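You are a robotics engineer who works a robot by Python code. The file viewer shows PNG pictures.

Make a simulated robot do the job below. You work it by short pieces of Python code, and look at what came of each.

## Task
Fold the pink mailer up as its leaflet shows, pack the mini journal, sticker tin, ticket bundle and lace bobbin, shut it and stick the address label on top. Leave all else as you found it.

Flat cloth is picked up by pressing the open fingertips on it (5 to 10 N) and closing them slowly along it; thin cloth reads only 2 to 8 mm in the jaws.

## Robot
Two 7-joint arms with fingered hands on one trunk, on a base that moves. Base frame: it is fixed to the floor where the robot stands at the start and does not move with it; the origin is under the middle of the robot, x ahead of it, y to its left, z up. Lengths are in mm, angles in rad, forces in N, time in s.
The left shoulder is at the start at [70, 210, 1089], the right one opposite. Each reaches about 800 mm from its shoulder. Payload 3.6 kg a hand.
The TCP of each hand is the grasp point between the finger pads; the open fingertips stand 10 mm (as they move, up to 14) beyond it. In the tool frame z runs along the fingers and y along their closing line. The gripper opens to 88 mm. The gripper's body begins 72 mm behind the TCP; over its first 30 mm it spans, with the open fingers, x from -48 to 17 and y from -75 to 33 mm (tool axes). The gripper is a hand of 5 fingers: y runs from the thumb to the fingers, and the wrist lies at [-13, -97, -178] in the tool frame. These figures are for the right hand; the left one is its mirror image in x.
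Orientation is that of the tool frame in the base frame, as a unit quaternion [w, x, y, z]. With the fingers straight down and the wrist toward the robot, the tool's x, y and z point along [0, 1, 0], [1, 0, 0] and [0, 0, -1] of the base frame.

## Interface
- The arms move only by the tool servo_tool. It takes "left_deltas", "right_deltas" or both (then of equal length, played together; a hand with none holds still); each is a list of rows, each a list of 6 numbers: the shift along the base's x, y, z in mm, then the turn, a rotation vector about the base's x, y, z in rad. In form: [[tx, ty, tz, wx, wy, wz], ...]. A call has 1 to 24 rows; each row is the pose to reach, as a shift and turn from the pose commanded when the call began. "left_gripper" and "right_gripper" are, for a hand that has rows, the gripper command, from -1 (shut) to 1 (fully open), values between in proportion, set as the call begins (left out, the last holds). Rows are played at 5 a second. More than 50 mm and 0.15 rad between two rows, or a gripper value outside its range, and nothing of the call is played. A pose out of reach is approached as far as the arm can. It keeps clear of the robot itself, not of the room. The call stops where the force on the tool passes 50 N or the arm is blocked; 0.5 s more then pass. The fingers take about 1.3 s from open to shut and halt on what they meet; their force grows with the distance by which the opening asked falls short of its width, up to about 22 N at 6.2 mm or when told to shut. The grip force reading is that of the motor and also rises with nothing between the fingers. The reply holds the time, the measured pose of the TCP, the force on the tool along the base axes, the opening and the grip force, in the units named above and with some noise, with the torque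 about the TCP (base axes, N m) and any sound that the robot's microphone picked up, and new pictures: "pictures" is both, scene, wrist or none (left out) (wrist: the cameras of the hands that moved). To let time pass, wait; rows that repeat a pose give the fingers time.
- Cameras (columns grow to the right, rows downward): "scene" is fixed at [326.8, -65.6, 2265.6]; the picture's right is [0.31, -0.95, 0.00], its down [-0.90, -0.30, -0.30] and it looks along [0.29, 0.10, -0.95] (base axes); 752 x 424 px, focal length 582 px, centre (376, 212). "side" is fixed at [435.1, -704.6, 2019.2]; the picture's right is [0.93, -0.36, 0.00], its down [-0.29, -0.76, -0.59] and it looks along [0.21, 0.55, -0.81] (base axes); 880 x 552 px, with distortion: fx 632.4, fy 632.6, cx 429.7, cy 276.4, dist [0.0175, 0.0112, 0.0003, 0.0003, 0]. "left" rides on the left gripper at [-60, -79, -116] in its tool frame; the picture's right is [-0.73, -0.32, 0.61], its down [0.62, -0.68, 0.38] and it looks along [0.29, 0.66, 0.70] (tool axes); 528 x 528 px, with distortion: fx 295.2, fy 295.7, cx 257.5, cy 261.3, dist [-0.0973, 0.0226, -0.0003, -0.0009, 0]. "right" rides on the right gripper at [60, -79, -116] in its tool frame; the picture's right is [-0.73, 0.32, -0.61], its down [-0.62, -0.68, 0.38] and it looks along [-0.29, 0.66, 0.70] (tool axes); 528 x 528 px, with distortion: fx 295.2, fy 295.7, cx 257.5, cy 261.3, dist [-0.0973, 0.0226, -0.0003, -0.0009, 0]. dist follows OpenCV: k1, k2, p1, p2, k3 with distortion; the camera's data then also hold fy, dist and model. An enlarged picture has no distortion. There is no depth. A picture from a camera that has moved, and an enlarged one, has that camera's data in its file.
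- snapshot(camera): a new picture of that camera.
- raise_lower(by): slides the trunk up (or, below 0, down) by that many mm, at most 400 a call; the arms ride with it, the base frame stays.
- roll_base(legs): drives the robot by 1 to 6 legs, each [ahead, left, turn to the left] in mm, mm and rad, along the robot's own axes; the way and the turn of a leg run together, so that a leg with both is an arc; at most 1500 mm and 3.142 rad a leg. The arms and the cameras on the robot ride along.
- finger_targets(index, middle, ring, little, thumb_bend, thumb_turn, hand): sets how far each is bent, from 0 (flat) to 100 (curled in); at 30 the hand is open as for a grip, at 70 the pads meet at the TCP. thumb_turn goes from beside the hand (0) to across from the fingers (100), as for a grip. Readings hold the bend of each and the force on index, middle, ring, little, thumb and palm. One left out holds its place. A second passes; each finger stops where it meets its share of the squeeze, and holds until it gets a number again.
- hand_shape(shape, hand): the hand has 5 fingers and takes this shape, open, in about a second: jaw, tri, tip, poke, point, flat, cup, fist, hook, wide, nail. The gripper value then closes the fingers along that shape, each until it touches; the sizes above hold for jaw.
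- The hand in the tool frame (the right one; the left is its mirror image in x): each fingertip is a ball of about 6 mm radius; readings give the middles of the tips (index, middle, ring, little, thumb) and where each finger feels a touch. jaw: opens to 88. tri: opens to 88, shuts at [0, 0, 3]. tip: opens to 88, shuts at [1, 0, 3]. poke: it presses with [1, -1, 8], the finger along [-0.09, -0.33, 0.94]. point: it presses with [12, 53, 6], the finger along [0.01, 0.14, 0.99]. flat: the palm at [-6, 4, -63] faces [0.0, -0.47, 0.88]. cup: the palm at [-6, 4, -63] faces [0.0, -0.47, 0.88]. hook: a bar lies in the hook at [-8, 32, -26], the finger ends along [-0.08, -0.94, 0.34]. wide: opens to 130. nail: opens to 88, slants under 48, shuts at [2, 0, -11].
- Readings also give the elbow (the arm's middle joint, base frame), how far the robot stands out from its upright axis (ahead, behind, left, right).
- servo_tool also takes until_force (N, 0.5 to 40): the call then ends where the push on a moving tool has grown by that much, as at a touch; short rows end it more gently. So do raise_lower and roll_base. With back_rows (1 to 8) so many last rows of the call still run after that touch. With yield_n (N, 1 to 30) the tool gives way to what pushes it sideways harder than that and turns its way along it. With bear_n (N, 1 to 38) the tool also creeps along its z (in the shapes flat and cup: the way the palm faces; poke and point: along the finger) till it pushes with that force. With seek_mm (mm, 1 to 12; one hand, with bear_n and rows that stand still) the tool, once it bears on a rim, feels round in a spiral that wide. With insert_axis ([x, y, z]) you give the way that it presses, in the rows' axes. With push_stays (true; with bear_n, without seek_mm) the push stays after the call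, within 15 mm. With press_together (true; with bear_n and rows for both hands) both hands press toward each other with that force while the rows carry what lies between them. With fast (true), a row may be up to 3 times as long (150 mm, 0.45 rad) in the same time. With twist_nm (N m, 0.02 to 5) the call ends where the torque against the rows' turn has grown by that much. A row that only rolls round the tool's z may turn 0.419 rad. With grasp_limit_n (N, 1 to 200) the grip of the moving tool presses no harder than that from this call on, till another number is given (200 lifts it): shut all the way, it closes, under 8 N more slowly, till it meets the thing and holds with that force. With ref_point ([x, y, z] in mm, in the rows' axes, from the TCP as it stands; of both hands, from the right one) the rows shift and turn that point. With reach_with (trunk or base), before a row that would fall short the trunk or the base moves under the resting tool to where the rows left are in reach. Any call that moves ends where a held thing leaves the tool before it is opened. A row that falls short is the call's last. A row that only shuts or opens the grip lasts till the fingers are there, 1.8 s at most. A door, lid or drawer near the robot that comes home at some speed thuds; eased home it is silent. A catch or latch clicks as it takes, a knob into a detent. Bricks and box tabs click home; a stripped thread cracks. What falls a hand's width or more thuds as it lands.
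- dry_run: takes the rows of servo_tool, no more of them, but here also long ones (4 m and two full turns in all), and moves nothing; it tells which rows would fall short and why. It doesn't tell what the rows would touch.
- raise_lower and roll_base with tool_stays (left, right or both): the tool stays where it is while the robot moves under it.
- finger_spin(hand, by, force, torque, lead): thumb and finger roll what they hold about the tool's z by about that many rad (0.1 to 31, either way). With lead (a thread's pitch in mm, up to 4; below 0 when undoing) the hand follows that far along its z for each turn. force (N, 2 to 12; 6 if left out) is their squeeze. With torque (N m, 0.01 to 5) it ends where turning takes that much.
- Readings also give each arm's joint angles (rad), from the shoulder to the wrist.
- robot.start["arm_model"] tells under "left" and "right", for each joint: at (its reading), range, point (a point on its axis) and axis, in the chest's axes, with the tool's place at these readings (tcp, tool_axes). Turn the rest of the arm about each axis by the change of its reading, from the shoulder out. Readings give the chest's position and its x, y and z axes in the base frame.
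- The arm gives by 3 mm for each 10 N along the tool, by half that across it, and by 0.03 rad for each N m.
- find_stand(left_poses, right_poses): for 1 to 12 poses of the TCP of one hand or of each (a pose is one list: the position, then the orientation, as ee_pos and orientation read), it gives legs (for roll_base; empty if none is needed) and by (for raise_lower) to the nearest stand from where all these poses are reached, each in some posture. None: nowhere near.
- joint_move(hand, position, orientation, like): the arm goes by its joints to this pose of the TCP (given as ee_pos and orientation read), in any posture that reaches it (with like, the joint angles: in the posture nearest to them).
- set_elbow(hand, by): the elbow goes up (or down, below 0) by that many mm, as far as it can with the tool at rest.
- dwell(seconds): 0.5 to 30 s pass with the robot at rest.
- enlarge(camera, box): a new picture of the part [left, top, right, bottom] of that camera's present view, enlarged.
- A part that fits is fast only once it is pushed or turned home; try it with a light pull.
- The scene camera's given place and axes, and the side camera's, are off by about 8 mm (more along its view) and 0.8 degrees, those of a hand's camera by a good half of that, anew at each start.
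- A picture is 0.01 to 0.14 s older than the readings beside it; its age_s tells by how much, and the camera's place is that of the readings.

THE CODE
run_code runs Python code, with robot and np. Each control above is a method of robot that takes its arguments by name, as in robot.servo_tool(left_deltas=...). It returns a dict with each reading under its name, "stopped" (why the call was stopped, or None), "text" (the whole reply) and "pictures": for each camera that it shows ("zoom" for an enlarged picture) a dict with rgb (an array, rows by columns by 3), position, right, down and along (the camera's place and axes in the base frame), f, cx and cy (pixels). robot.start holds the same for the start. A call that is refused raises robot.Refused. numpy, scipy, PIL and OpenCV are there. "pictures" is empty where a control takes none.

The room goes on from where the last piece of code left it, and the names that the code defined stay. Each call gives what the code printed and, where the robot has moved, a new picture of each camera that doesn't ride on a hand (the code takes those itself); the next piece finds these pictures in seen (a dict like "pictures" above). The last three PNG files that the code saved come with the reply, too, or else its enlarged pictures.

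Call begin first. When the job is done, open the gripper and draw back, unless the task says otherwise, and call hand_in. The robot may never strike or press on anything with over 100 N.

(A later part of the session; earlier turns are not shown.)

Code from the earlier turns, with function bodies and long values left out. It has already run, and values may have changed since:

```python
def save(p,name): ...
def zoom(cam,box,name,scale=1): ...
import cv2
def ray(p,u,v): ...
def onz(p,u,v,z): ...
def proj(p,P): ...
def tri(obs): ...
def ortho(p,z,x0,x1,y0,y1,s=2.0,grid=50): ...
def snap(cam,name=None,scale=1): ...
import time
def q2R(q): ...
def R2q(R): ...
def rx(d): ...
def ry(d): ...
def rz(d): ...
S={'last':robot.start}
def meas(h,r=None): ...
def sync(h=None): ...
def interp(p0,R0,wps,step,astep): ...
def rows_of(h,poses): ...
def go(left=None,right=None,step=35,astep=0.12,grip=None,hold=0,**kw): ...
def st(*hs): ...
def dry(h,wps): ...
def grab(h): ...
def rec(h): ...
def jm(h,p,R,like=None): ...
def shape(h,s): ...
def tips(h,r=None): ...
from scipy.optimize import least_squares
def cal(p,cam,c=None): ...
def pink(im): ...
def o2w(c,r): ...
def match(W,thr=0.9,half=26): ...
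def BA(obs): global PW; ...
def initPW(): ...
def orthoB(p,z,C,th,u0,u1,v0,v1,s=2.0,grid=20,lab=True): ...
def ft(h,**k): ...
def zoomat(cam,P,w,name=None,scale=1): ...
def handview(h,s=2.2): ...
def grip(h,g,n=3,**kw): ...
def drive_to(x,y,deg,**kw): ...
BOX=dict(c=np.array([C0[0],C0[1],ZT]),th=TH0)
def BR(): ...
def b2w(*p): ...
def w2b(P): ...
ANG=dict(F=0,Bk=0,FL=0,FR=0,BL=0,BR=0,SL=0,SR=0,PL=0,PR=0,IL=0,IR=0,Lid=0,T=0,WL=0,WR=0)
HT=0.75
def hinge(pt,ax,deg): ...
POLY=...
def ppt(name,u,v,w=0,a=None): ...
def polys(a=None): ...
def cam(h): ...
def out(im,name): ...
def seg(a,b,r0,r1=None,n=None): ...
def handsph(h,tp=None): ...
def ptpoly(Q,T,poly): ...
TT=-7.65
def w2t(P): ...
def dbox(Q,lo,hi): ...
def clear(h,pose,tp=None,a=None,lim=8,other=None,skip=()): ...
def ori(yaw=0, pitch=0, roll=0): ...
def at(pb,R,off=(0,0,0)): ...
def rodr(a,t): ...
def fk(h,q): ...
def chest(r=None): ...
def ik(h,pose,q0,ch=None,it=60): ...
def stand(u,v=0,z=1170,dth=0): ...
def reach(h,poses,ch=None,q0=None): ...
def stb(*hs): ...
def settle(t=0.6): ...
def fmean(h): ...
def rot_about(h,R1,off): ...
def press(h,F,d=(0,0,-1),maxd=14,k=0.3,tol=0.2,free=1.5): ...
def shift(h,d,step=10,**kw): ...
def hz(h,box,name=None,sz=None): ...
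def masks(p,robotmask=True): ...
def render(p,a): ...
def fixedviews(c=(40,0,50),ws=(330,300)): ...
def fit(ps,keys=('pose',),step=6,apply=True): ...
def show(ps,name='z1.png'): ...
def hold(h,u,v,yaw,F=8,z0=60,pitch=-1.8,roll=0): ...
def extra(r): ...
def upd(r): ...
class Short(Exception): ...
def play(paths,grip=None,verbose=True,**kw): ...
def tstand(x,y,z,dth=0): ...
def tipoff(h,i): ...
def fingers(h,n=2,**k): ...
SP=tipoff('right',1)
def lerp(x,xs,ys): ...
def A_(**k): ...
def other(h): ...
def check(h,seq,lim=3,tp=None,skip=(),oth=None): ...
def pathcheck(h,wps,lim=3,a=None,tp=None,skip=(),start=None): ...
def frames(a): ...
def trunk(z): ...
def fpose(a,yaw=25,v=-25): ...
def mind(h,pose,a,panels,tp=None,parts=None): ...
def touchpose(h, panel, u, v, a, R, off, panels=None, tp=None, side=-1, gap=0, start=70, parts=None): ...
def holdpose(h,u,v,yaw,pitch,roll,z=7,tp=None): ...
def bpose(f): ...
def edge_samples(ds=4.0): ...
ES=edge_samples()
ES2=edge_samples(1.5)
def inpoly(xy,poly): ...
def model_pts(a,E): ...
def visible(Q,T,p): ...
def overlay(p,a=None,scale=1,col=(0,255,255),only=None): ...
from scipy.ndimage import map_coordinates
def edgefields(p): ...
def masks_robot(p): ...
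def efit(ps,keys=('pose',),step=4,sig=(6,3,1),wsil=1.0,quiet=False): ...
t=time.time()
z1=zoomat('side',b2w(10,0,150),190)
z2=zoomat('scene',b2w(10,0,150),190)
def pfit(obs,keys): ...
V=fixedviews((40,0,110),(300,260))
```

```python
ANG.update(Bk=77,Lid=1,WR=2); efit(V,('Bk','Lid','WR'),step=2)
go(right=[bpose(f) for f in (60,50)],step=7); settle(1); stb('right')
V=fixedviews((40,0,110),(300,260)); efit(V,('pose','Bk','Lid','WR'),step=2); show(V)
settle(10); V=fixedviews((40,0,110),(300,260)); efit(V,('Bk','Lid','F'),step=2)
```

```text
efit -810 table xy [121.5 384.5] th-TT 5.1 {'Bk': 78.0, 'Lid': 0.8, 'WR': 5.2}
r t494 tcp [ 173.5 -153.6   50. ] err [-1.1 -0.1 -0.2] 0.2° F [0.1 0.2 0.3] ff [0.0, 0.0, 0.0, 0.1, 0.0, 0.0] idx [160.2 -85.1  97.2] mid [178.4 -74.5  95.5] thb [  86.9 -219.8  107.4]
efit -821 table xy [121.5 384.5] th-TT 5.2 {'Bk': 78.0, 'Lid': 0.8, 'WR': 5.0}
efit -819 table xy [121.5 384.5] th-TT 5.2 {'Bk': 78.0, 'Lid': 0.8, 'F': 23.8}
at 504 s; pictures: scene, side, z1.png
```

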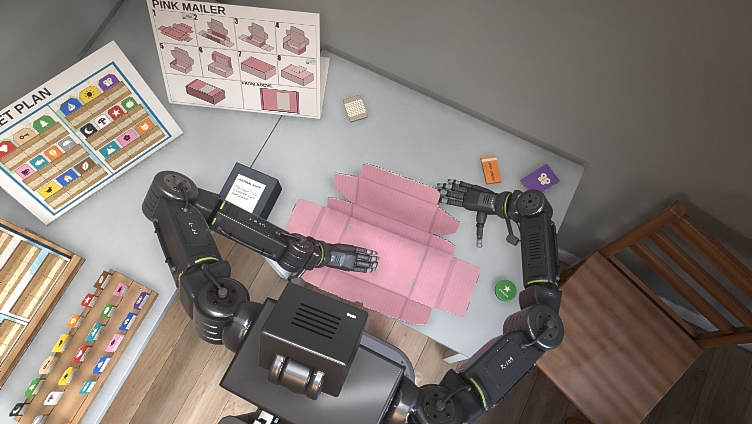

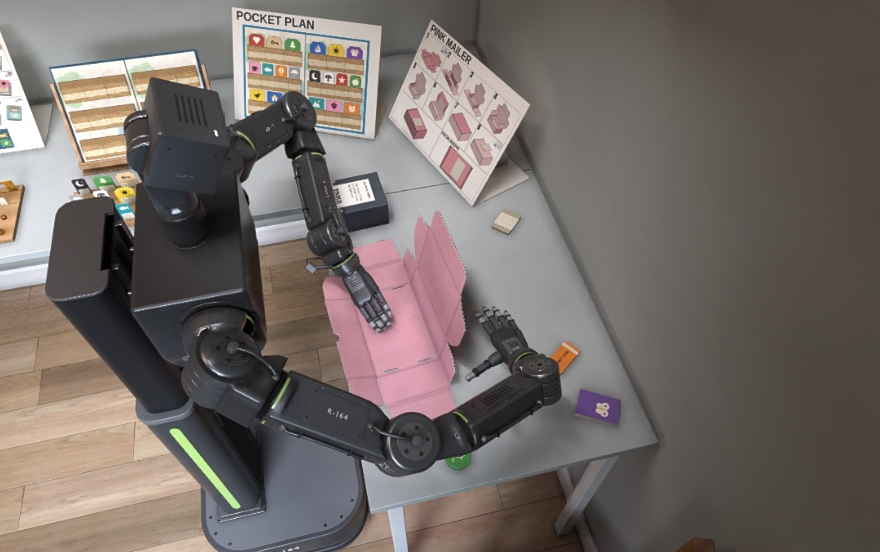

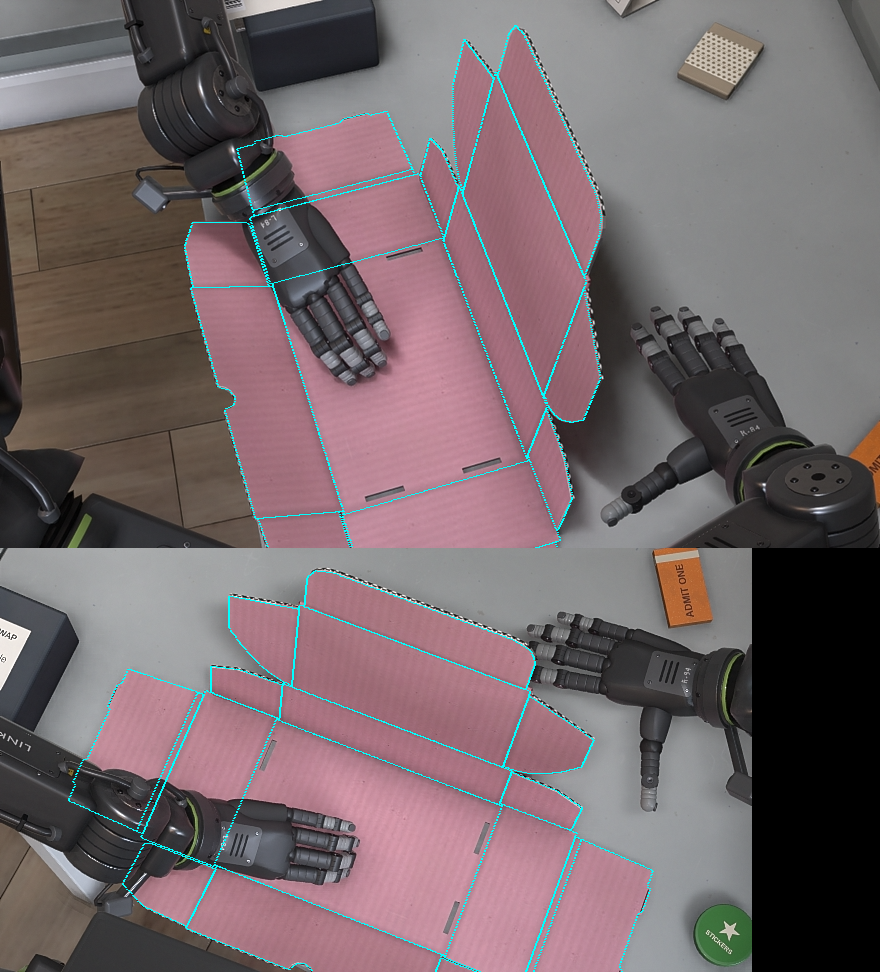

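```python
aa=A_(Bk=129,Lid=7,WR=6)
print(clear('left',meas('left'),a=aa,lim=18,skip=('base','table')))
for u,v,roll,yaw in ((-35,95,28,-88),(-38,110,28,-88),(-38,125,25,-88)):
    ps=holdpose('left',u,v,yaw,-0.8,roll); print(u,v,reach('left',[ps])[0],clear('left',ps,a=aa,lim=18,skip=('base','table')))
print(dry('right',[bpose(f) for f in (75,90,105,116,128)])[:100]); check('right',[(f,bpose(f),A_(Bk=f,Lid=7,WR=6)) for f in (120,128)],lim=12)
```

```text
{'little-Lid': 17.1, 'thumb-SL': -1.2, 'palm-Lid': 8.5, 'palm-WL': 6.5, 'wrist-Lid': 8.9, 'wrist-T': 17.2, 'wrist-WL': -12.6}
-35 95 [(0, 0.16)] {'thumb-SL': 2.3, 'thumb-PL': 7.6, 'thumb-IL': 12.6, 'palm-Lid': 15.9, 'palm-WL': 11.2, 'wrist-WL': -1.1}
-38 110 [(0, 0.15)] {'thumb-SL': 3.0, 'thumb-PL': 2.3, 'thumb-IL': 2.6, 'palm-WL': 13.3, 'wrist-WL': 4.7}
-38 125 [(0, 0.17)] {'thumb-SL': 13.8, 'thumb-PL': 8.6, 'thumb-IL': 2.1, 'palm-WL': 10.5, 'wrist-WL': 7.4}
every row is in reach
right fingertips at the last pose, as now bent (base frame): [[612.0, -64.0, 9
120 ik 0 0.41 {'index-Lid': -1.1, 'index-WR': 4.5, 'middle-Lid': 10.5}
128 ik 0 0.42 {'index-Lid': -1.1, 'index-WR': 4.9, 'middle-Lid': 8.4}
at 504 s; pictures: scene, side
```

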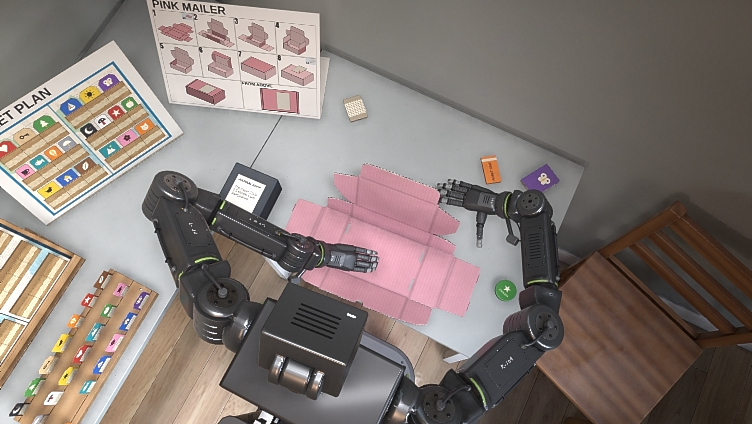

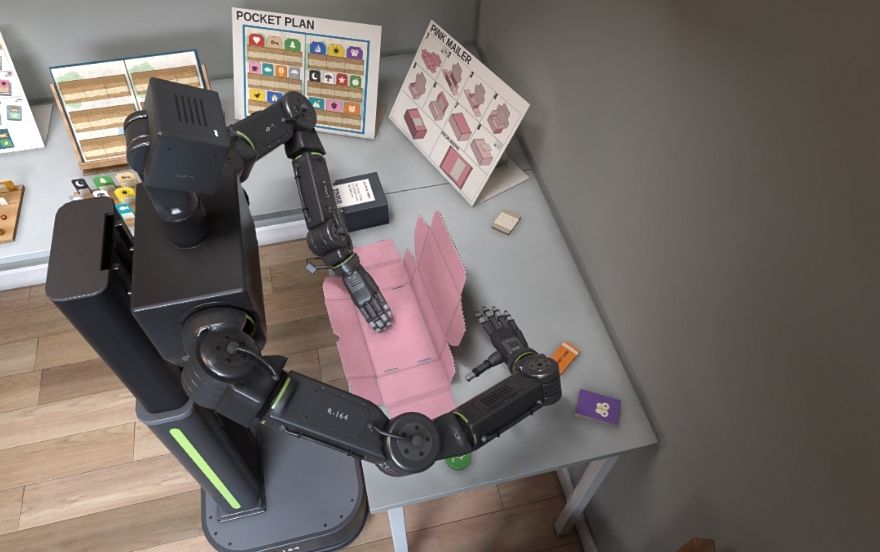

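```python
def rehold(h,u,v,yaw,roll=0,F=11,pitch=-0.8,up=25):
    shift(h,(0,0,up),step=10)
    go(**{h:holdpose(h,u,v,yaw,pitch,roll,z=7+up)}); go(**{h:holdpose(h,u,v,yaw,pitch,roll,z=11)},step=9); f=press(h,F,tol=0.15); stb(h)
rehold('left',-38,125,-88,26,F=12)
go(right=[bpose(f) for f in (62,75,90,105,116)],step=9); go(right=[bpose(f) for f in (122,128)],step=5); settle(); stb()
ANG.update(Bk=128,Lid=6,WR=6)
V=fixedviews((0,0,90),(300,260)); efit(V,('pose','Bk','Lid'),step=2,sig=(3,1)); show(V,'z2.png')
go(right=[bpose(f) for f in (115,100,85,70)],step=7); settle(1)
ANG.update(Bk=89,Lid=1,WR=5)
V=fixedviews((40,0,110),(300,260)); efit(V,('pose','Bk','Lid','WL'),step=2); show(V)
```

```text
l t516 tcp [-38.3 126.9  -5.1] err [-0.3  1.9  3. ] 0.3° F [-0.   1.5 11.4] ff [5.0, 0.0, 0.0, 0.0, 4.6, 0.0] idx [-47.   55.4   5.9] mid [-32.1  56.7  10.7] thb [-45.2 197.9   6. ]
l t523 tcp [-38.2 125.   -4.7] err [-0.2  0.   3.4] 0.7° F [-0.1  2.2 12. ] ff [6.8, 0.0, 0.0, 0.0, 5.3, 0.0] idx [-46.4  54.9   6.9] mid [-32.2  54.9  11.7] thb [-45.9 196.9   6.3]
r t523 tcp [   1.7 -154.6   55.8] err [-0.7 -1.  -0.8] 0.2° F [ 0.3 -0.6  1.6] ff [1.2, 0.0, 0.1, 0.0, 0.0, 0.0] idx [ -5.8 -84.7 106.7] mid [  4.9 -76.6 101.9] thb [ -82.3 -224.   113.4]
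efit -728 table xy [121.1 384.7] th-TT 5.0 {'Bk': 125.5, 'Lid': 6.0}
efit -747 table xy [121.  384.7] th-TT 5.1 {'Bk': 97.0, 'Lid': -1.0, 'WL': -1.8}
at 528 s; pictures: scene, side, z2.png, z1.png
```

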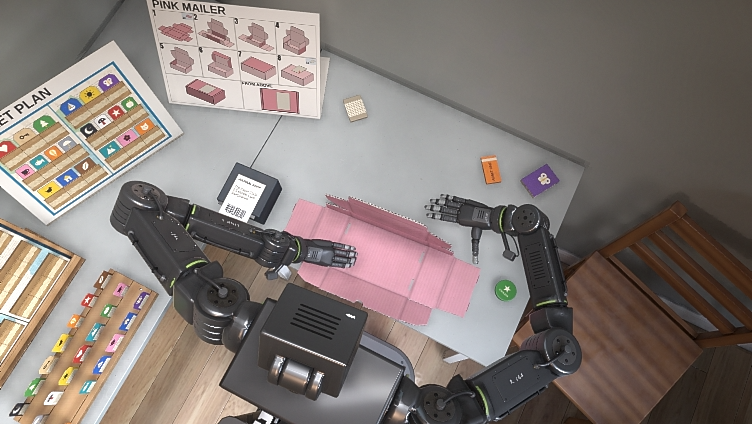

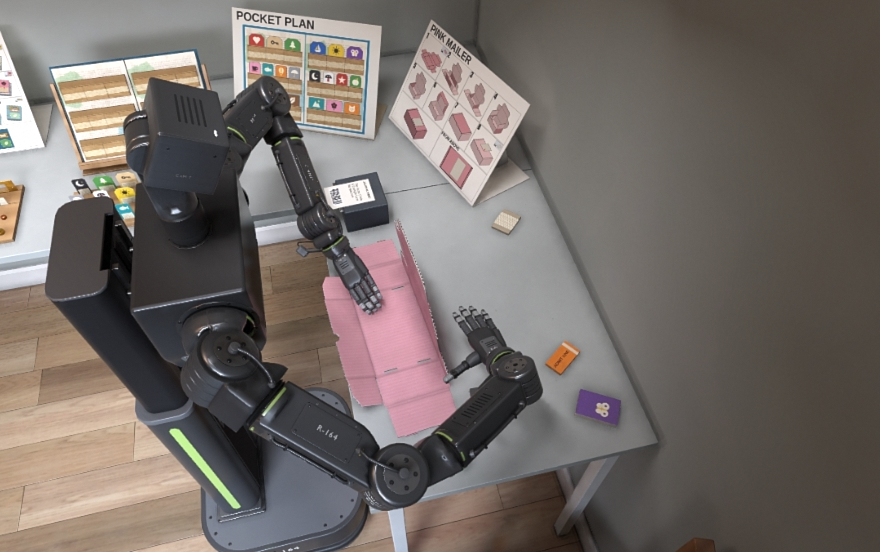

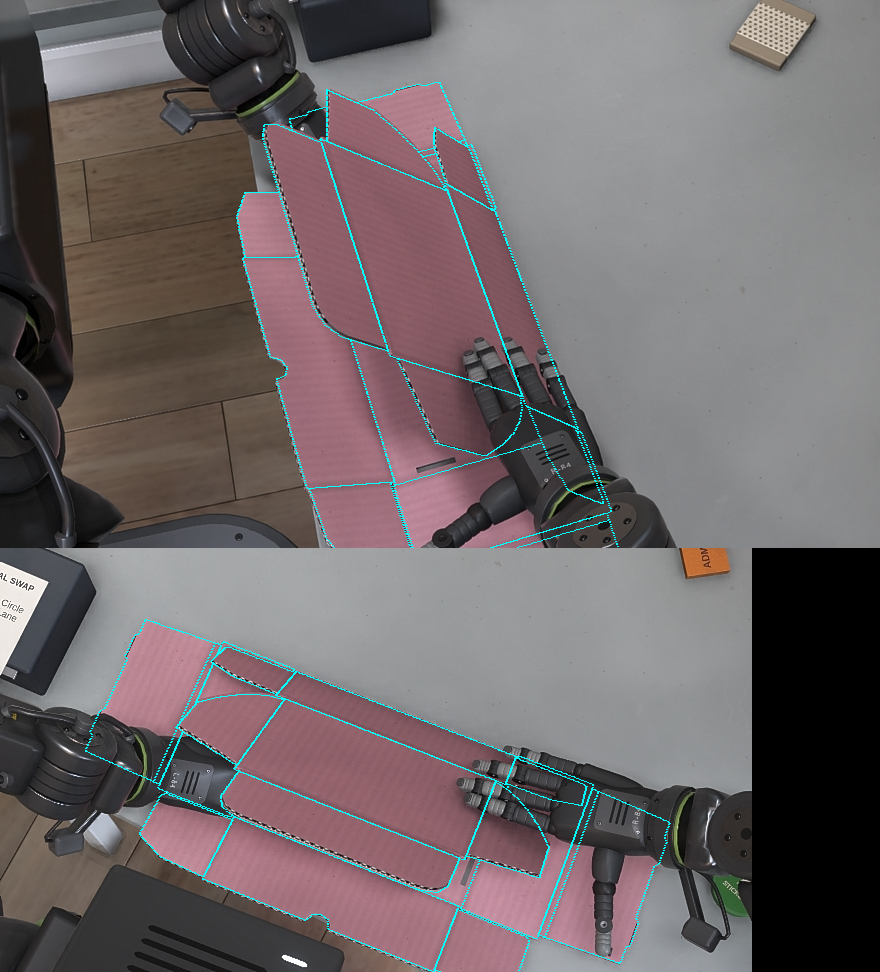

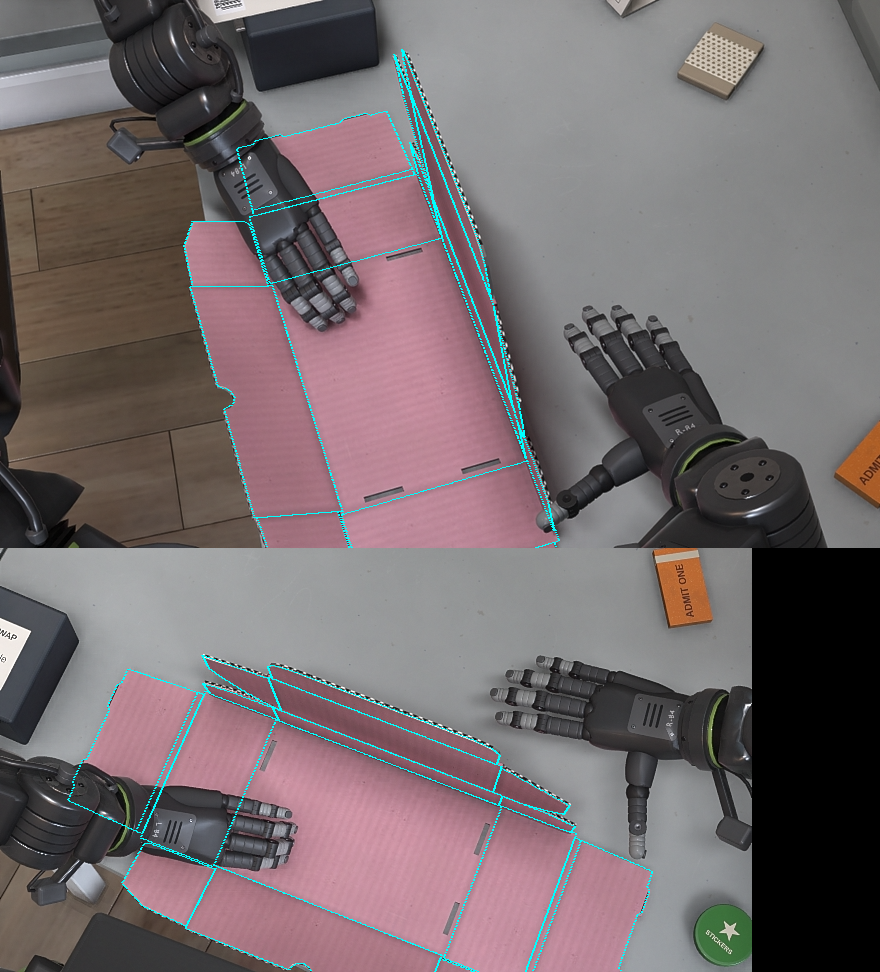

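```python
go(right=[at((135,-200,130),ori(85,-20),SP),at((20,-235,140),ori(55,-15),SP)],step=22)
shift('left',(0,0,50),step=15)
ANG.update(Bk=96.5,Lid=0,WL=0,WR=4)
PT={'right':np.array([10,81,-21.]),'left':np.array([-10,81,-21.])}
def fpose(a,yaw=25,v=-25):
    r=float(lerp(a,[0,20,60],[68,60,54])); R=ori(yaw,float(lerp(a,[0,60,130],[-20,-15,-3])))
    return at(ppt('F',-71.5-r,v,-8,A_(F=a)),R,SP)
for sx in (-300,-350,-400):
  for z in (1200,1260):
    ch=tstand(sx,370,z); q0=[1,.8,-1.4,1.7,0.8,-.7,0.3]
    print(sx,z,'F',reach('right',[fpose(a) for a in (25,60,90,128)],ch,q0)[0],'ears',[reach(h,[at((u,s*v,30),ori(-s*y,10),PT[h]) for u,v,y in ((80,155,90),(25,110,70),(-80,155,60),(-25,80,80))],ch,q0)[0] for h,s in (('left',1),('right',-1))])
```

```text
-300 1200 F [(0, 0.2), (0, 0.09), (0, 0.04), (0, 0.09)] ears [[(0, 0.41), (0, 0.54), (0, 0.15), (0, 0.45)], [(0, 0.32), (0, 0.56), (0, 0.29), (0, 0.49)]]
-300 1260 F [(0, 0.43), (0, 0.31), (0, 0.24), (0, 0.27)] ears [[(0, 0.48), (0, 0.69), (0, 0.31), (0, 0.6)], [(0, 0.36), (0, 0.63), (0, 0.44), (0, 0.56)]]
-350 1200 F [(0, 0.24), (0, 0.15), (0, 0.12), (0, 0.17)] ears [[(0, 0.34), (0, 0.59), (0, 0.29), (0, 0.52)], [(0, 0.23), (0, 0.54), (0, 0.45), (0, 0.47)]]
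-350 1260 F [(0, 0.47), (0, 0.36), (0, 0.32), (0, 0.34)] ears [[(0, 0.39), (0, 0.67), (0, 0.44), (0, 0.6)], [(0, 0.24), (0, 0.59), (0, 0.6), (0, 0.53)]]
-400 1200 F [(0, 0.31), (0, 0.24), (0, 0.24), (0, 0.26)] ears [[(0, 0.25), (0, 0.56), (0, 0.45), (0, 0.5)], [(19, 0.0), (106, 0.0), (232, 0.0), (135, 0.0)]]
-400 1260 F [(0, 0.53), (0, 0.44), (0, 0.42), (0, 0.4)] ears [[(0, 0.25), (0, 0.62), (0, 0.59), (0, 0.57)], [(46, 0.0), (78, 0.0), (198, 0.0), (106, 0.0)]]
at 533 s; pictures: scene, side
```

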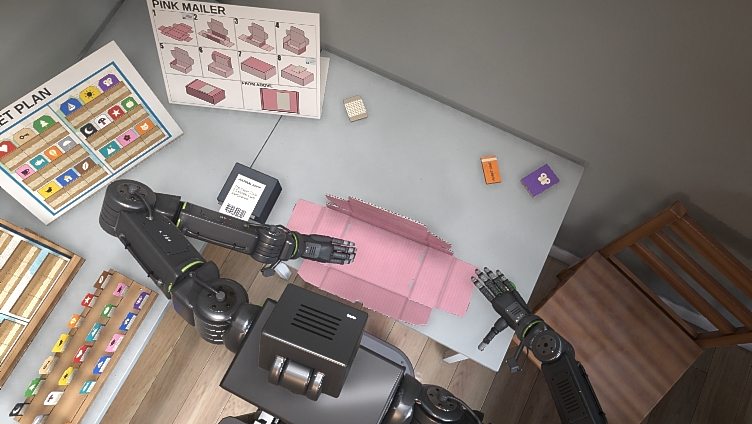

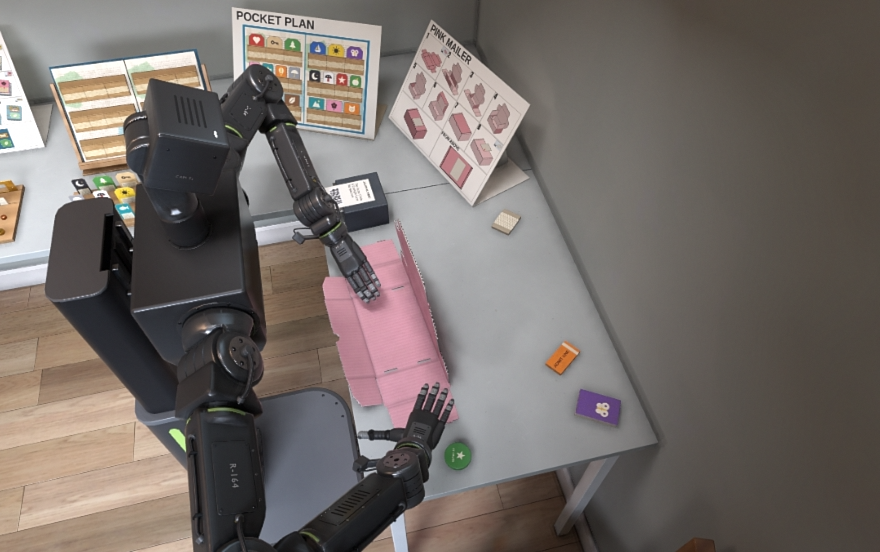

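```python
upd(robot.raise_lower(by=65)); P,_=tstand(-335,370,0); drive_to(P[0],P[1],TT); settle(); sync(); print(w2t(chest()[0]))
ps=holdpose('left',6,15,-88,-0.8,10); print(clear('left',ps,a=A_(F=128),lim=15,skip=('base','table')))
print(pathcheck('left',[holdpose('left',6,15,-88,-0.8,10,z=100),holdpose('left',6,15,-88,-0.8,10,z=14)],lim=15,skip=('base','table')))
R0=ori(25,-20)
pre=[at((-150,-130,100),ori(35,-20),SP),at((-180,-70,45),R0,SP),at((-172,-35,14),R0,SP),at((-145,-25,14),R0,SP)]
print(dry('right',pre+[fpose(a) for a in (25,40,65,90,128)])[:100]); print(pathcheck('right',pre,lim=8))
check('right',[(a,fpose(a),A_(F=a)) for a in (25,45,65,90,110,128)],oth=(ps,S['last']['left_fingertips']),lim=6)
```

```text
None [175.1, 67.3, -0.134] [431.0, 267.0, 566.0, 583.0]
[-333.138  368.633  450.5  ]
{'index-F': 7.8, 'thumb-F': 5.5, 'palm-F': 7.4}
{'little-Lid': 9.0, 'palm-Lid': 14.5, 'wrist-T': 11.0, 'wrist-Lid': 14.6, 'wrist-WL': 13.8}
right hand would fall short: row 9 (row 9: joint 5 at its end (1 is at the shoulder); short by 30.0 
{}
25 ik 0 0.42 {'middle-F': -3.7, 'ring-F': -0.2, 'little-F': -1.7}
45 ik 0 0.34 {'middle-F': -0.0, 'ring-F': -0.2, 'little-F': 1.5}
65 ik 0 0.3 {'middle-F': 1.2, 'ring-F': 0.1, 'little-F': 5.4}
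90 ik 0 0.26 {'middle-F': 1.7, 'ring-F': 0.8}
110 ik 0 0.27 {'middle-F': 2.1, 'ring-F': 1.7}
128 ik 0 0.3 {'middle-F': 2.3, 'ring-F': 2.8}
at 536 s; pictures: scene, side
```

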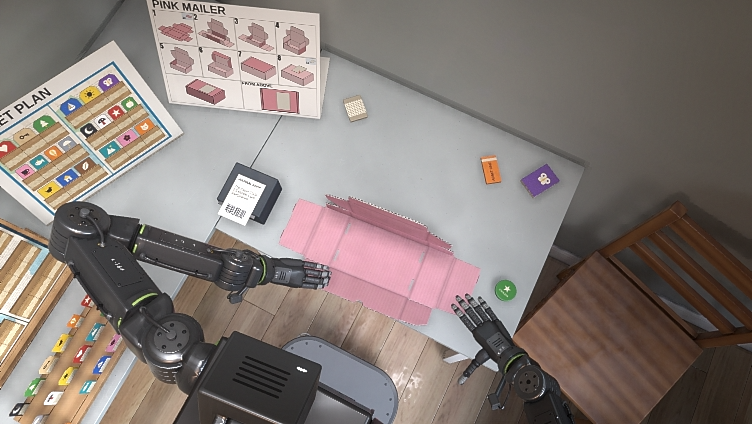

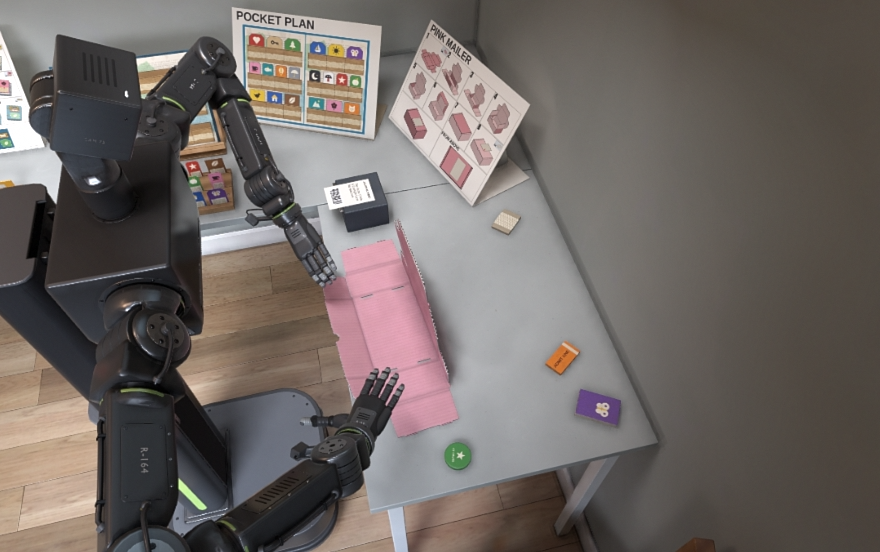

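```python
go(left=[holdpose('left',-10,30,-88,-0.8,15,z=110),holdpose('left',9,15,-88,-0.8,9,z=60),holdpose('left',9,15,-88,-0.8,9,z=12)],step=18); print(press('left',14,tol=0.15)); stb('left')
go(right=pre[:2],step=22); print(S['last']['right_joint angles'],S['last']['left_joint angles'])
print(dry('right',pre[2:]+[fpose(a) for a in (25,40,65,80,90,100,110,120,128)])[:300])
q=S['last']['right_joint angles']
for a in (25,65,90,110,128):
    q,e,m,_=ik('right',fpose(a),q); print(a,q)
```

```text
11.9
l t551 tcp [ 8.9 14.7 -5.3] err [-0.1 -0.3  5.4] 0.2° F [-0.6 -0.2 11.9] ff [1.0, 5.2, 0.2, 0.0, 5.8, 0.0] idx [  3.7 -55.4   6.6] mid [ 18.5 -55.6   9. ] thb [ 4.6 86.2  6. ]
[-0.595, 0.841, -0.819, 2.234, 2.154, 0.564, -1.888] [1.318, 0.473, -2.161, 1.553, 1.265, -0.204, -0.225]
right hand would fall short: row 8, 9, 10, 11 (row 8: joint 5 at its end (1 is at the shoulder); short by 7.0 mm and 0.017 rad; another posture of the arm reaches the last pose; with reach_with the robot looks for a place from which the rows are in reach)
right fingertips at the last pose, as now be
25 [-0.1    0.76  -1.228  2.097  2.362  0.79  -1.889]
65 [ 0.211  0.807 -1.441  2.219  2.619  0.984 -1.916]
90 [ 0.441  0.799 -1.56   2.255  2.834  1.084 -1.919]
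110 [ 0.723  0.855 -1.812  2.245  2.862  1.113 -1.76 ]
128 [ 1.478  0.675 -2.377  2.266  2.862  1.153 -1.226]
at 555 s; pictures: scene, side
```

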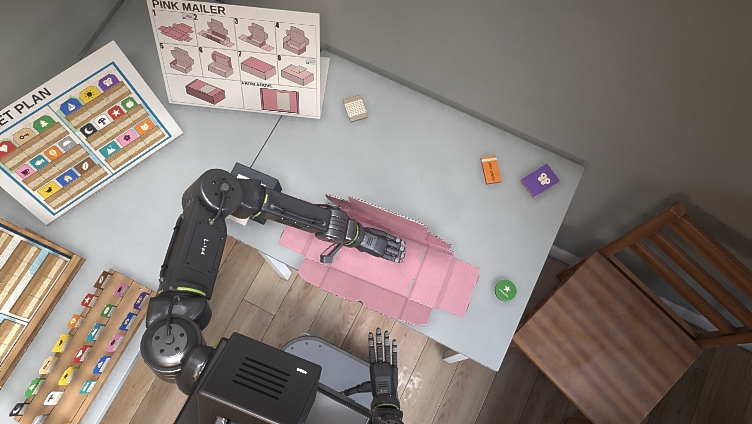

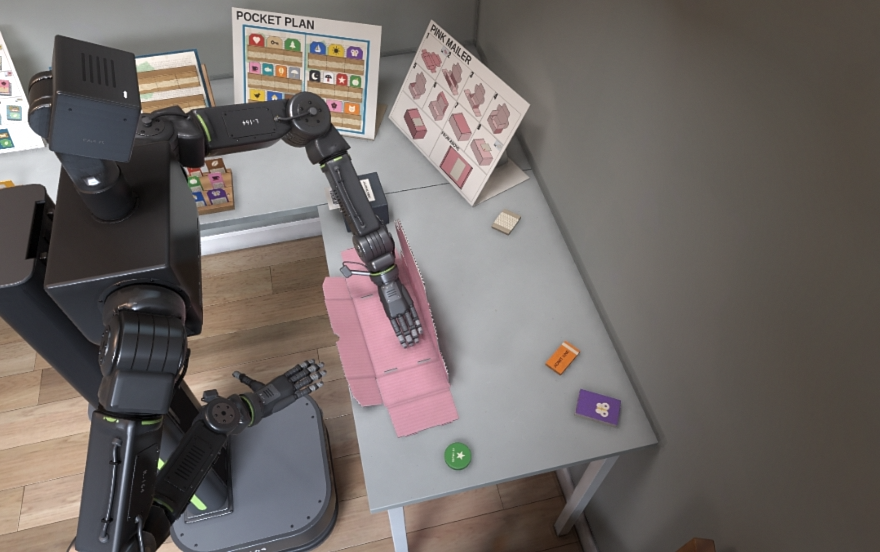

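```python
QN=[1.0,0.8,-1.4,1.7,0.5,-0.7,0.6]
go(right=[at((-150,-150,110),ori(35,-18),SP),at((-70,-300,210),ori(30,-5),SP)],step=25); print(S['last']['right_joint angles'])
tgt=at((-90,-280,210),ori(25,10),SP); q,e,m,_=ik('right',tgt,QN); print(q,e,m)
r=jm('right',*tgt,like=q); print(r['right_joint angles']); stb()
pre=[at((-150,-130,100),ori(25,-10),SP),at((-180,-70,45),R0,SP),at((-172,-35,14),R0,SP),at((-145,-25,14),R0,SP)]
print(dry('right',pre+[fpose(a) for a in (25,40,65,80,90,100,110,120,128)])[:300])
```

```text
[0.122, 2.047, -0.843, 2.358, 1.81, -0.024, -0.374]
[ 1.031  1.82  -1.315  2.511  1.305 -0.851  0.26 ] 2.1171620657663917e-13 0.002203461722104283
[0.791, 1.85, -1.108, 2.51, 1.319, -0.78, 0.271]
l t560 tcp [ 8.8 14.6 -5.4] err [-0.2 -0.4  5.3] 0.2° F [-0.9 -0.4 11.7] ff [1.1, 3.0, 0.0, 0.1, 7.1, 0.1] idx [  4.2 -55.1   6.4] mid [ 18.4 -55.7   8.9] thb [ 4.5 86.1  5.9]
r t560 tcp [-173.9 -311.   209.8] err [ 1.9 -1.6 -0.3] 0.3° F [ 0.3 -0.3  0.3] ff [0.1, 0.0, 0.0, 0.0, 0.0, 0.1] idx [-103.  -267.1  216.2] mid [ -88.5 -281.1  209.9] thb [-234.5 -240.6  290.8]
right hand would fall short: row 1, 2, 3, 4, 5, 6, 7, 8, 9, 10, 11, 12 (row 1: joint 4 at its end (1 is at the shoulder); short by 212.0 mm and 0.349 rad; another posture of the arm reaches the last pose; with reach_with the robot looks for a place from which the rows are in reach)
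right fingertips
at 560 s; pictures: scene, side
```

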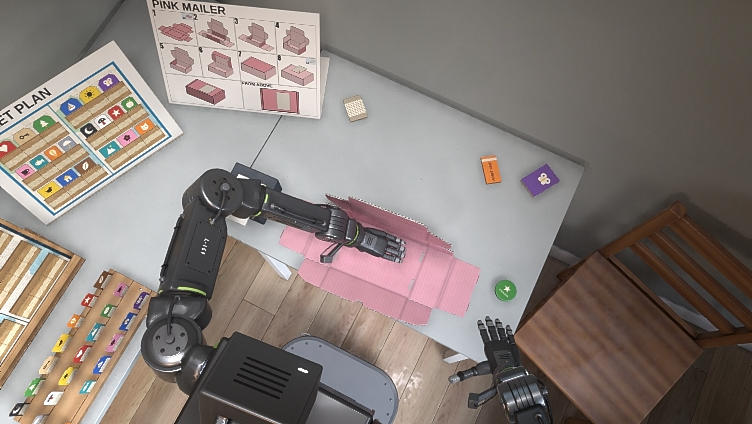

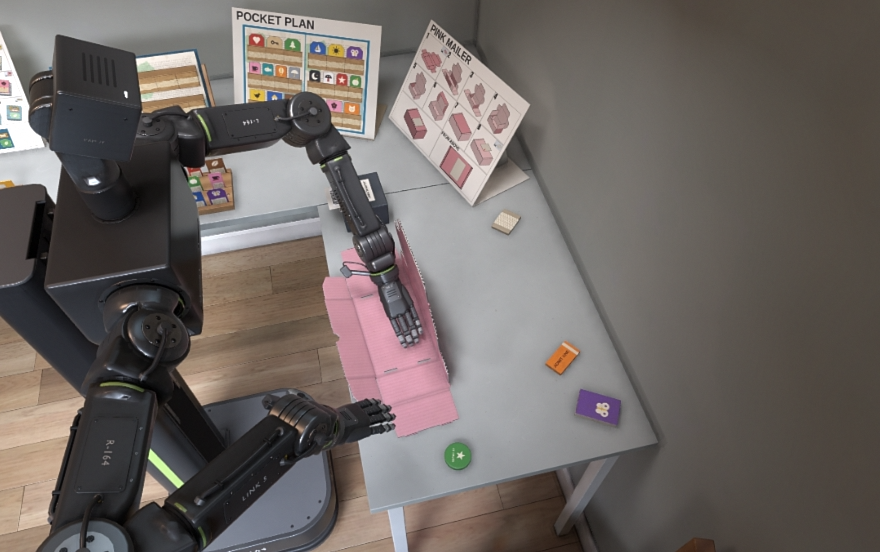

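```python
def drys(h,wps):
    o=dry(h,wps).split('\n')[0]; return o[:230]
fo=[fpose(a) for a in (25,45,65,90,110,128)]
routes=[[at((-60,-260,120),ori(20,0),SP),at((-100,-170,70),ori(20,-8),SP),at((-175,-80,50),ori(20,-12),SP),at((-172,-35,14),R0,SP)],
 [at((-20,-230,120),ori(10,0),SP),at((-60,-100,90),ori(5,-5),SP),at((-175,-40,55),ori(10,-12),SP),at((-172,-30,14),R0,SP)],
 [at((-90,-280,90),ori(45,-10),SP),at((-175,-200,50),ori(40,-15),SP),at((-185,-60,30),ori(30,-18),SP),at((-172,-35,14),R0,SP)]]
for rt in routes: print(drys('right',rt+fo)); print(pathcheck('right',rt,lim=8))
```

```text
every row is in reach
{}
every row is in reach
{}
right hand would fall short: row 9, 10 (row 9: joint 5 at its end (1 is at the shoulder); short by 15.0 mm and 0.052 rad; another posture of the arm reaches the last pose; with reach_with the robot looks for a place from which the
{}
at 560 s; pictures: scene, side
```

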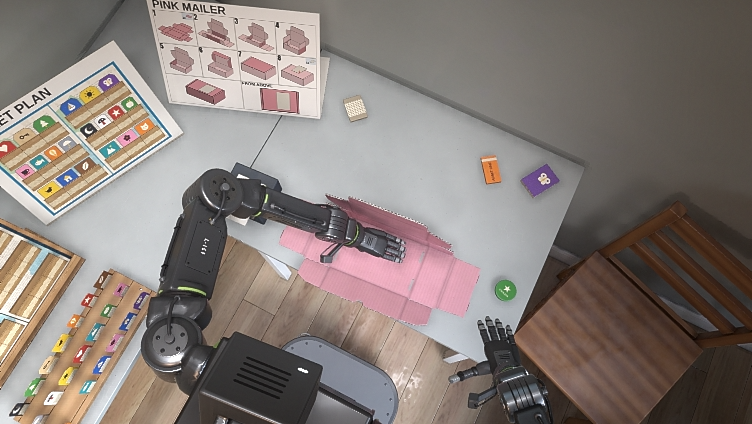

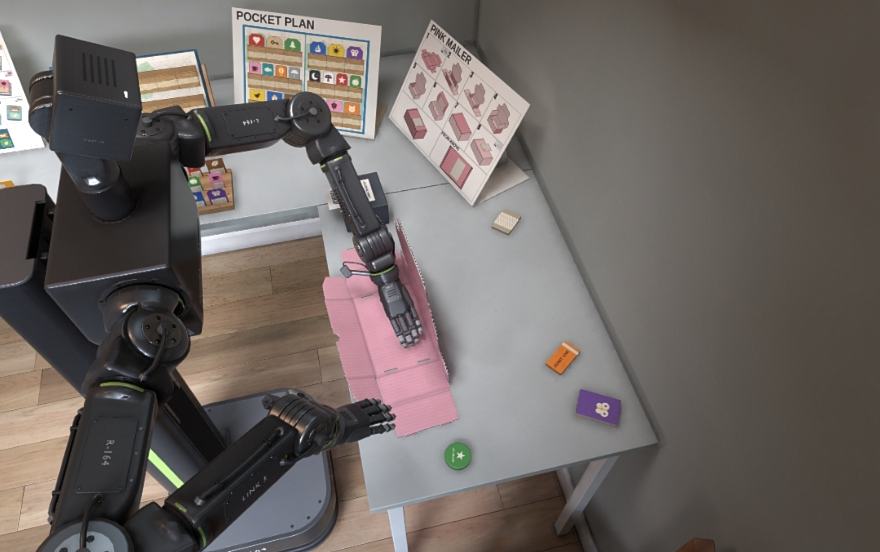

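```python
go(right=routes[1],step=20); print(S['last']['right_joint angles']); print(drys('right',fo))
go(right=[at((-145,-25,14),R0,SP)]+[fpose(a) for a in (28,45,65,90)],step=6); settle(); stb()
go(right=[fpose(a) for a in (105,120)],step=5); settle(); stb()
ANG['F']=118; V=fixedviews((0,0,50),(280,250)); efit(V,('pose','F'),step=3); show(V,'z2.png')
go(right=[fpose(a) for a in (105,90,70)],step=6); shift('right',(-25,0,0)); settle()
ANG['F']=88; V=fixedviews((0,0,50),(280,250)); efit(V,('pose','F','Bk'),step=3); show(V)
```

```text
[-0.243, 0.787, -1.218, 2.087, -1.028, -0.763, 1.395]
every row is in reach
l t573 tcp [ 9.7 14.3 -5.5] err [ 0.7 -0.7  5.2] 0.4° F [ 1.8  0.3 12.5] ff [0.5, 5.2, 0.0, 0.0, 6.9, 0.0] idx [  5.7 -56.    6.8] mid [ 18.9 -57.1   7.7] thb [ 4.9 85.8  5.7]
r t573 tcp [-159.5  -51.8   23.2] err [ 1.   0.3 -1. ] 0.6° F [-3.5  0.2 -1. ] ff [0.1, 3.4, 0.5, 0.1, 0.1, 0.1] idx [-95.6 -10.3  57.7] mid [-78.3 -22.6  56. ] thb [-244.5    7.4   89.8]
l t576 tcp [ 9.4 14.6 -4.7] err [ 0.4 -0.4  6. ] 0.4° F [ 1.6 -0.4 11.4] ff [1.6, 3.4, 0.0, 0.0, 6.8, 0.0] idx [  4.4 -55.9   6.9] mid [ 18.7 -56.2   9.1] thb [ 5.3 86.1  6.9]
r t576 tcp [-131.5  -52.6   31. ] err [3.  0.6 2.3] 1.3° F [ 0.6 -0.   6.1] ff [0.0, 7.3, 0.7, 0.0, 0.0, 0.0] idx [-65.  -11.1  60.1] mid [-47.  -23.   59.9] thb [-211.2    9.4  101.7]
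efit -295 table xy [124.  383.8] th-TT 5.9 {'F': 118.8}
efit -877 table xy [124.2 384.5] th-TT 5.8 {'F': 81.4, 'Bk': 95.9}
at 580 s; pictures: scene, side, z2.png, z1.png
```

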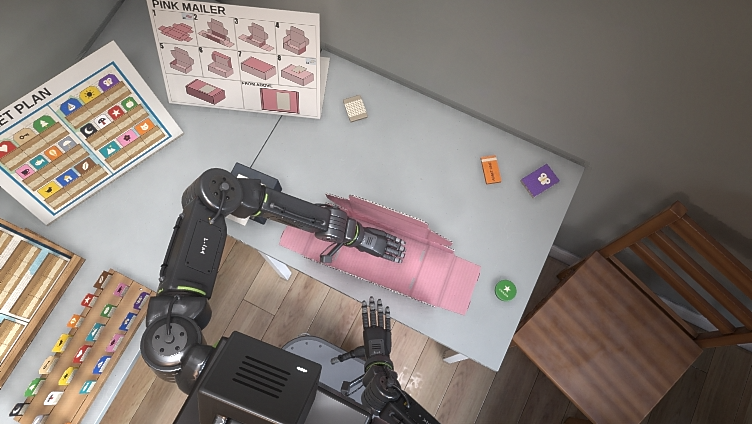

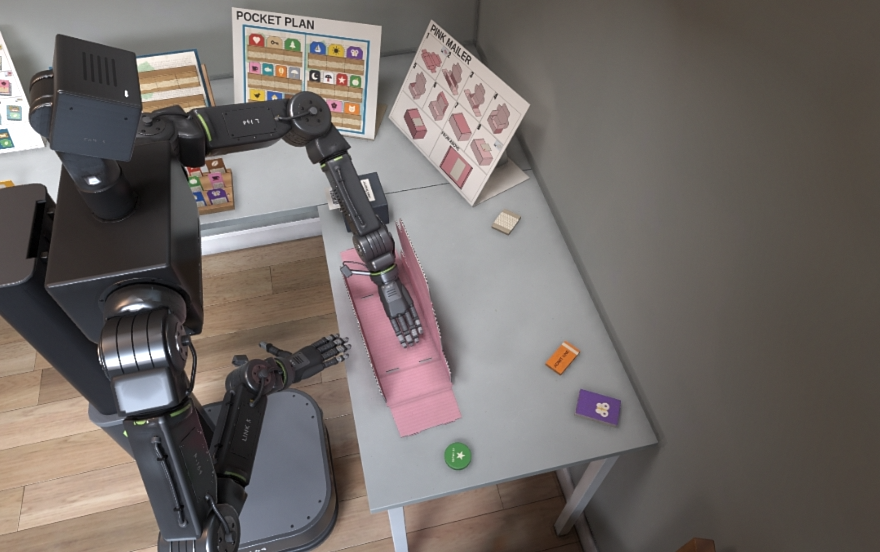

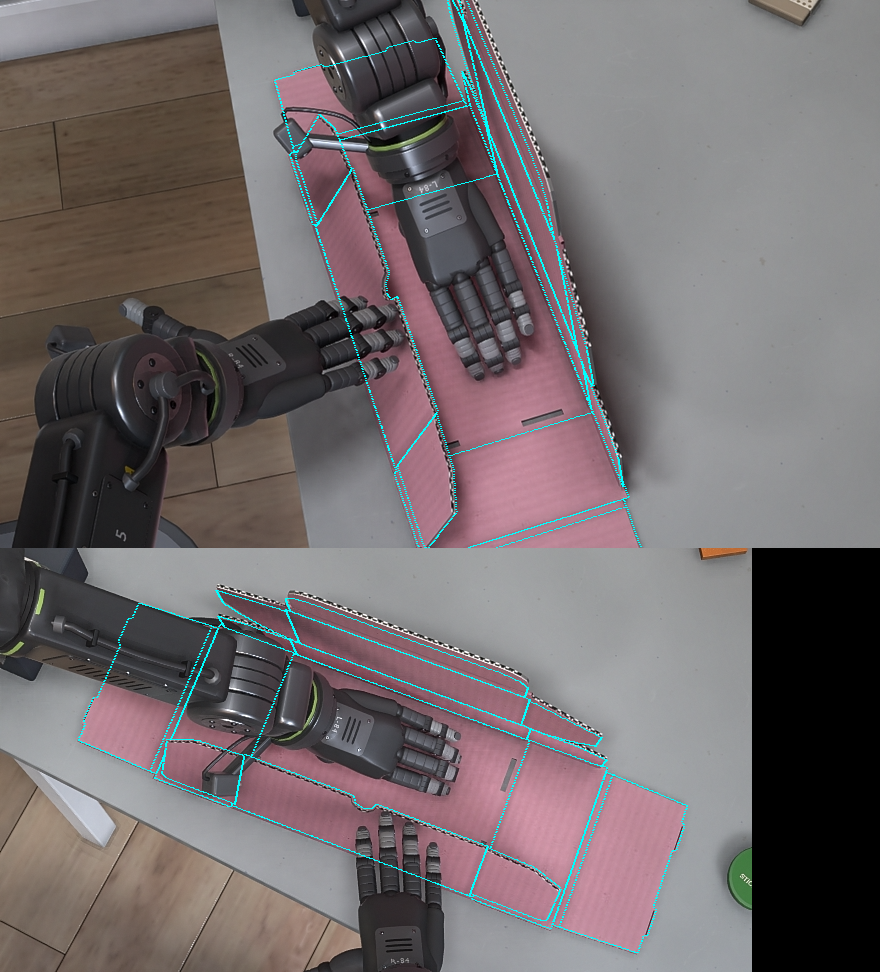

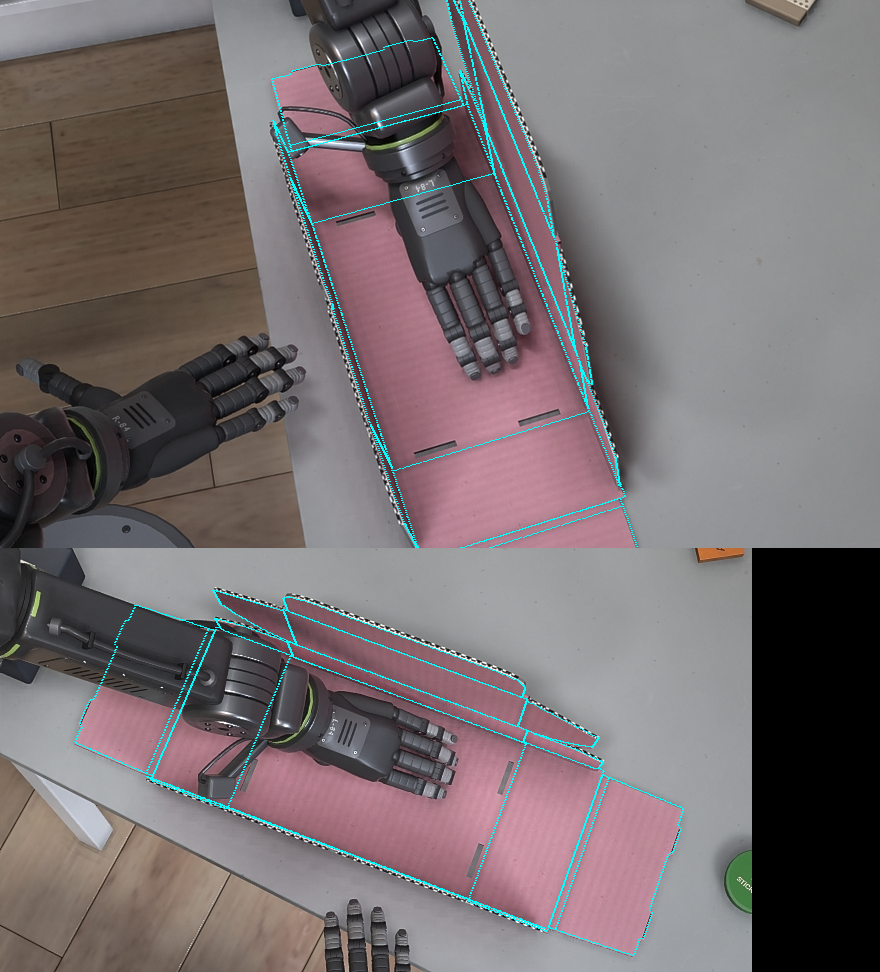

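```python
print(clear('left',meas('left'),a=A_(F=128),lim=15,skip=('base','table')))
go(right=[fpose(a) for a in (75,90,105,118)],step=7); go(right=[fpose(a) for a in (123,128)],step=4); settle(); stb()
ANG['F']=126; V=fixedviews((0,0,50),(280,250)); efit(V,('pose','F'),step=2,sig=(3,1))
go(right=[fpose(a) for a in (115,100,85,70)],step=6); shift('right',(-25,0,0)); settle()
ANG['F']=89; V=fixedviews((0,0,50),(280,250)); efit(V,('pose','F','Bk'),step=3); show(V)
```

```text
{'index-F': 8.6, 'thumb-F': 7.2, 'palm-F': 8.4, 'wrist-WL': 13.6}
l t585 tcp [ 6.5 15.3 -4.5] err [ 0.5 -0.1  6.2] 0.4° F [ 0.9 -0.2 12. ] ff [0.9, 4.6, 0.0, 0.1, 6.7, 0.0] idx [  1.1 -55.    8.1] mid [ 15.  -55.6   8.7] thb [ 2.8 85.9  7.3]
r t585 tcp [-125.3  -51.6   29.8] err [2.8 1.8 2.3] 1.2° F [0.8 1.2 5.9] ff [0.1, 2.6, 4.5, 0.0, 0.1, 0.0] idx [-58.6  -9.   56.8] mid [-40.5 -21.8  54.9] thb [-204.1   10.5  101.3]
efit -671 table xy [124.4 384.2] th-TT 6.0 {'F': 127.5}
efit -652 table xy [124.4 384.4] th-TT 6.0 {'F': 83.4, 'Bk': 95.9}
at 589 s; pictures: scene, side, z1.png
```

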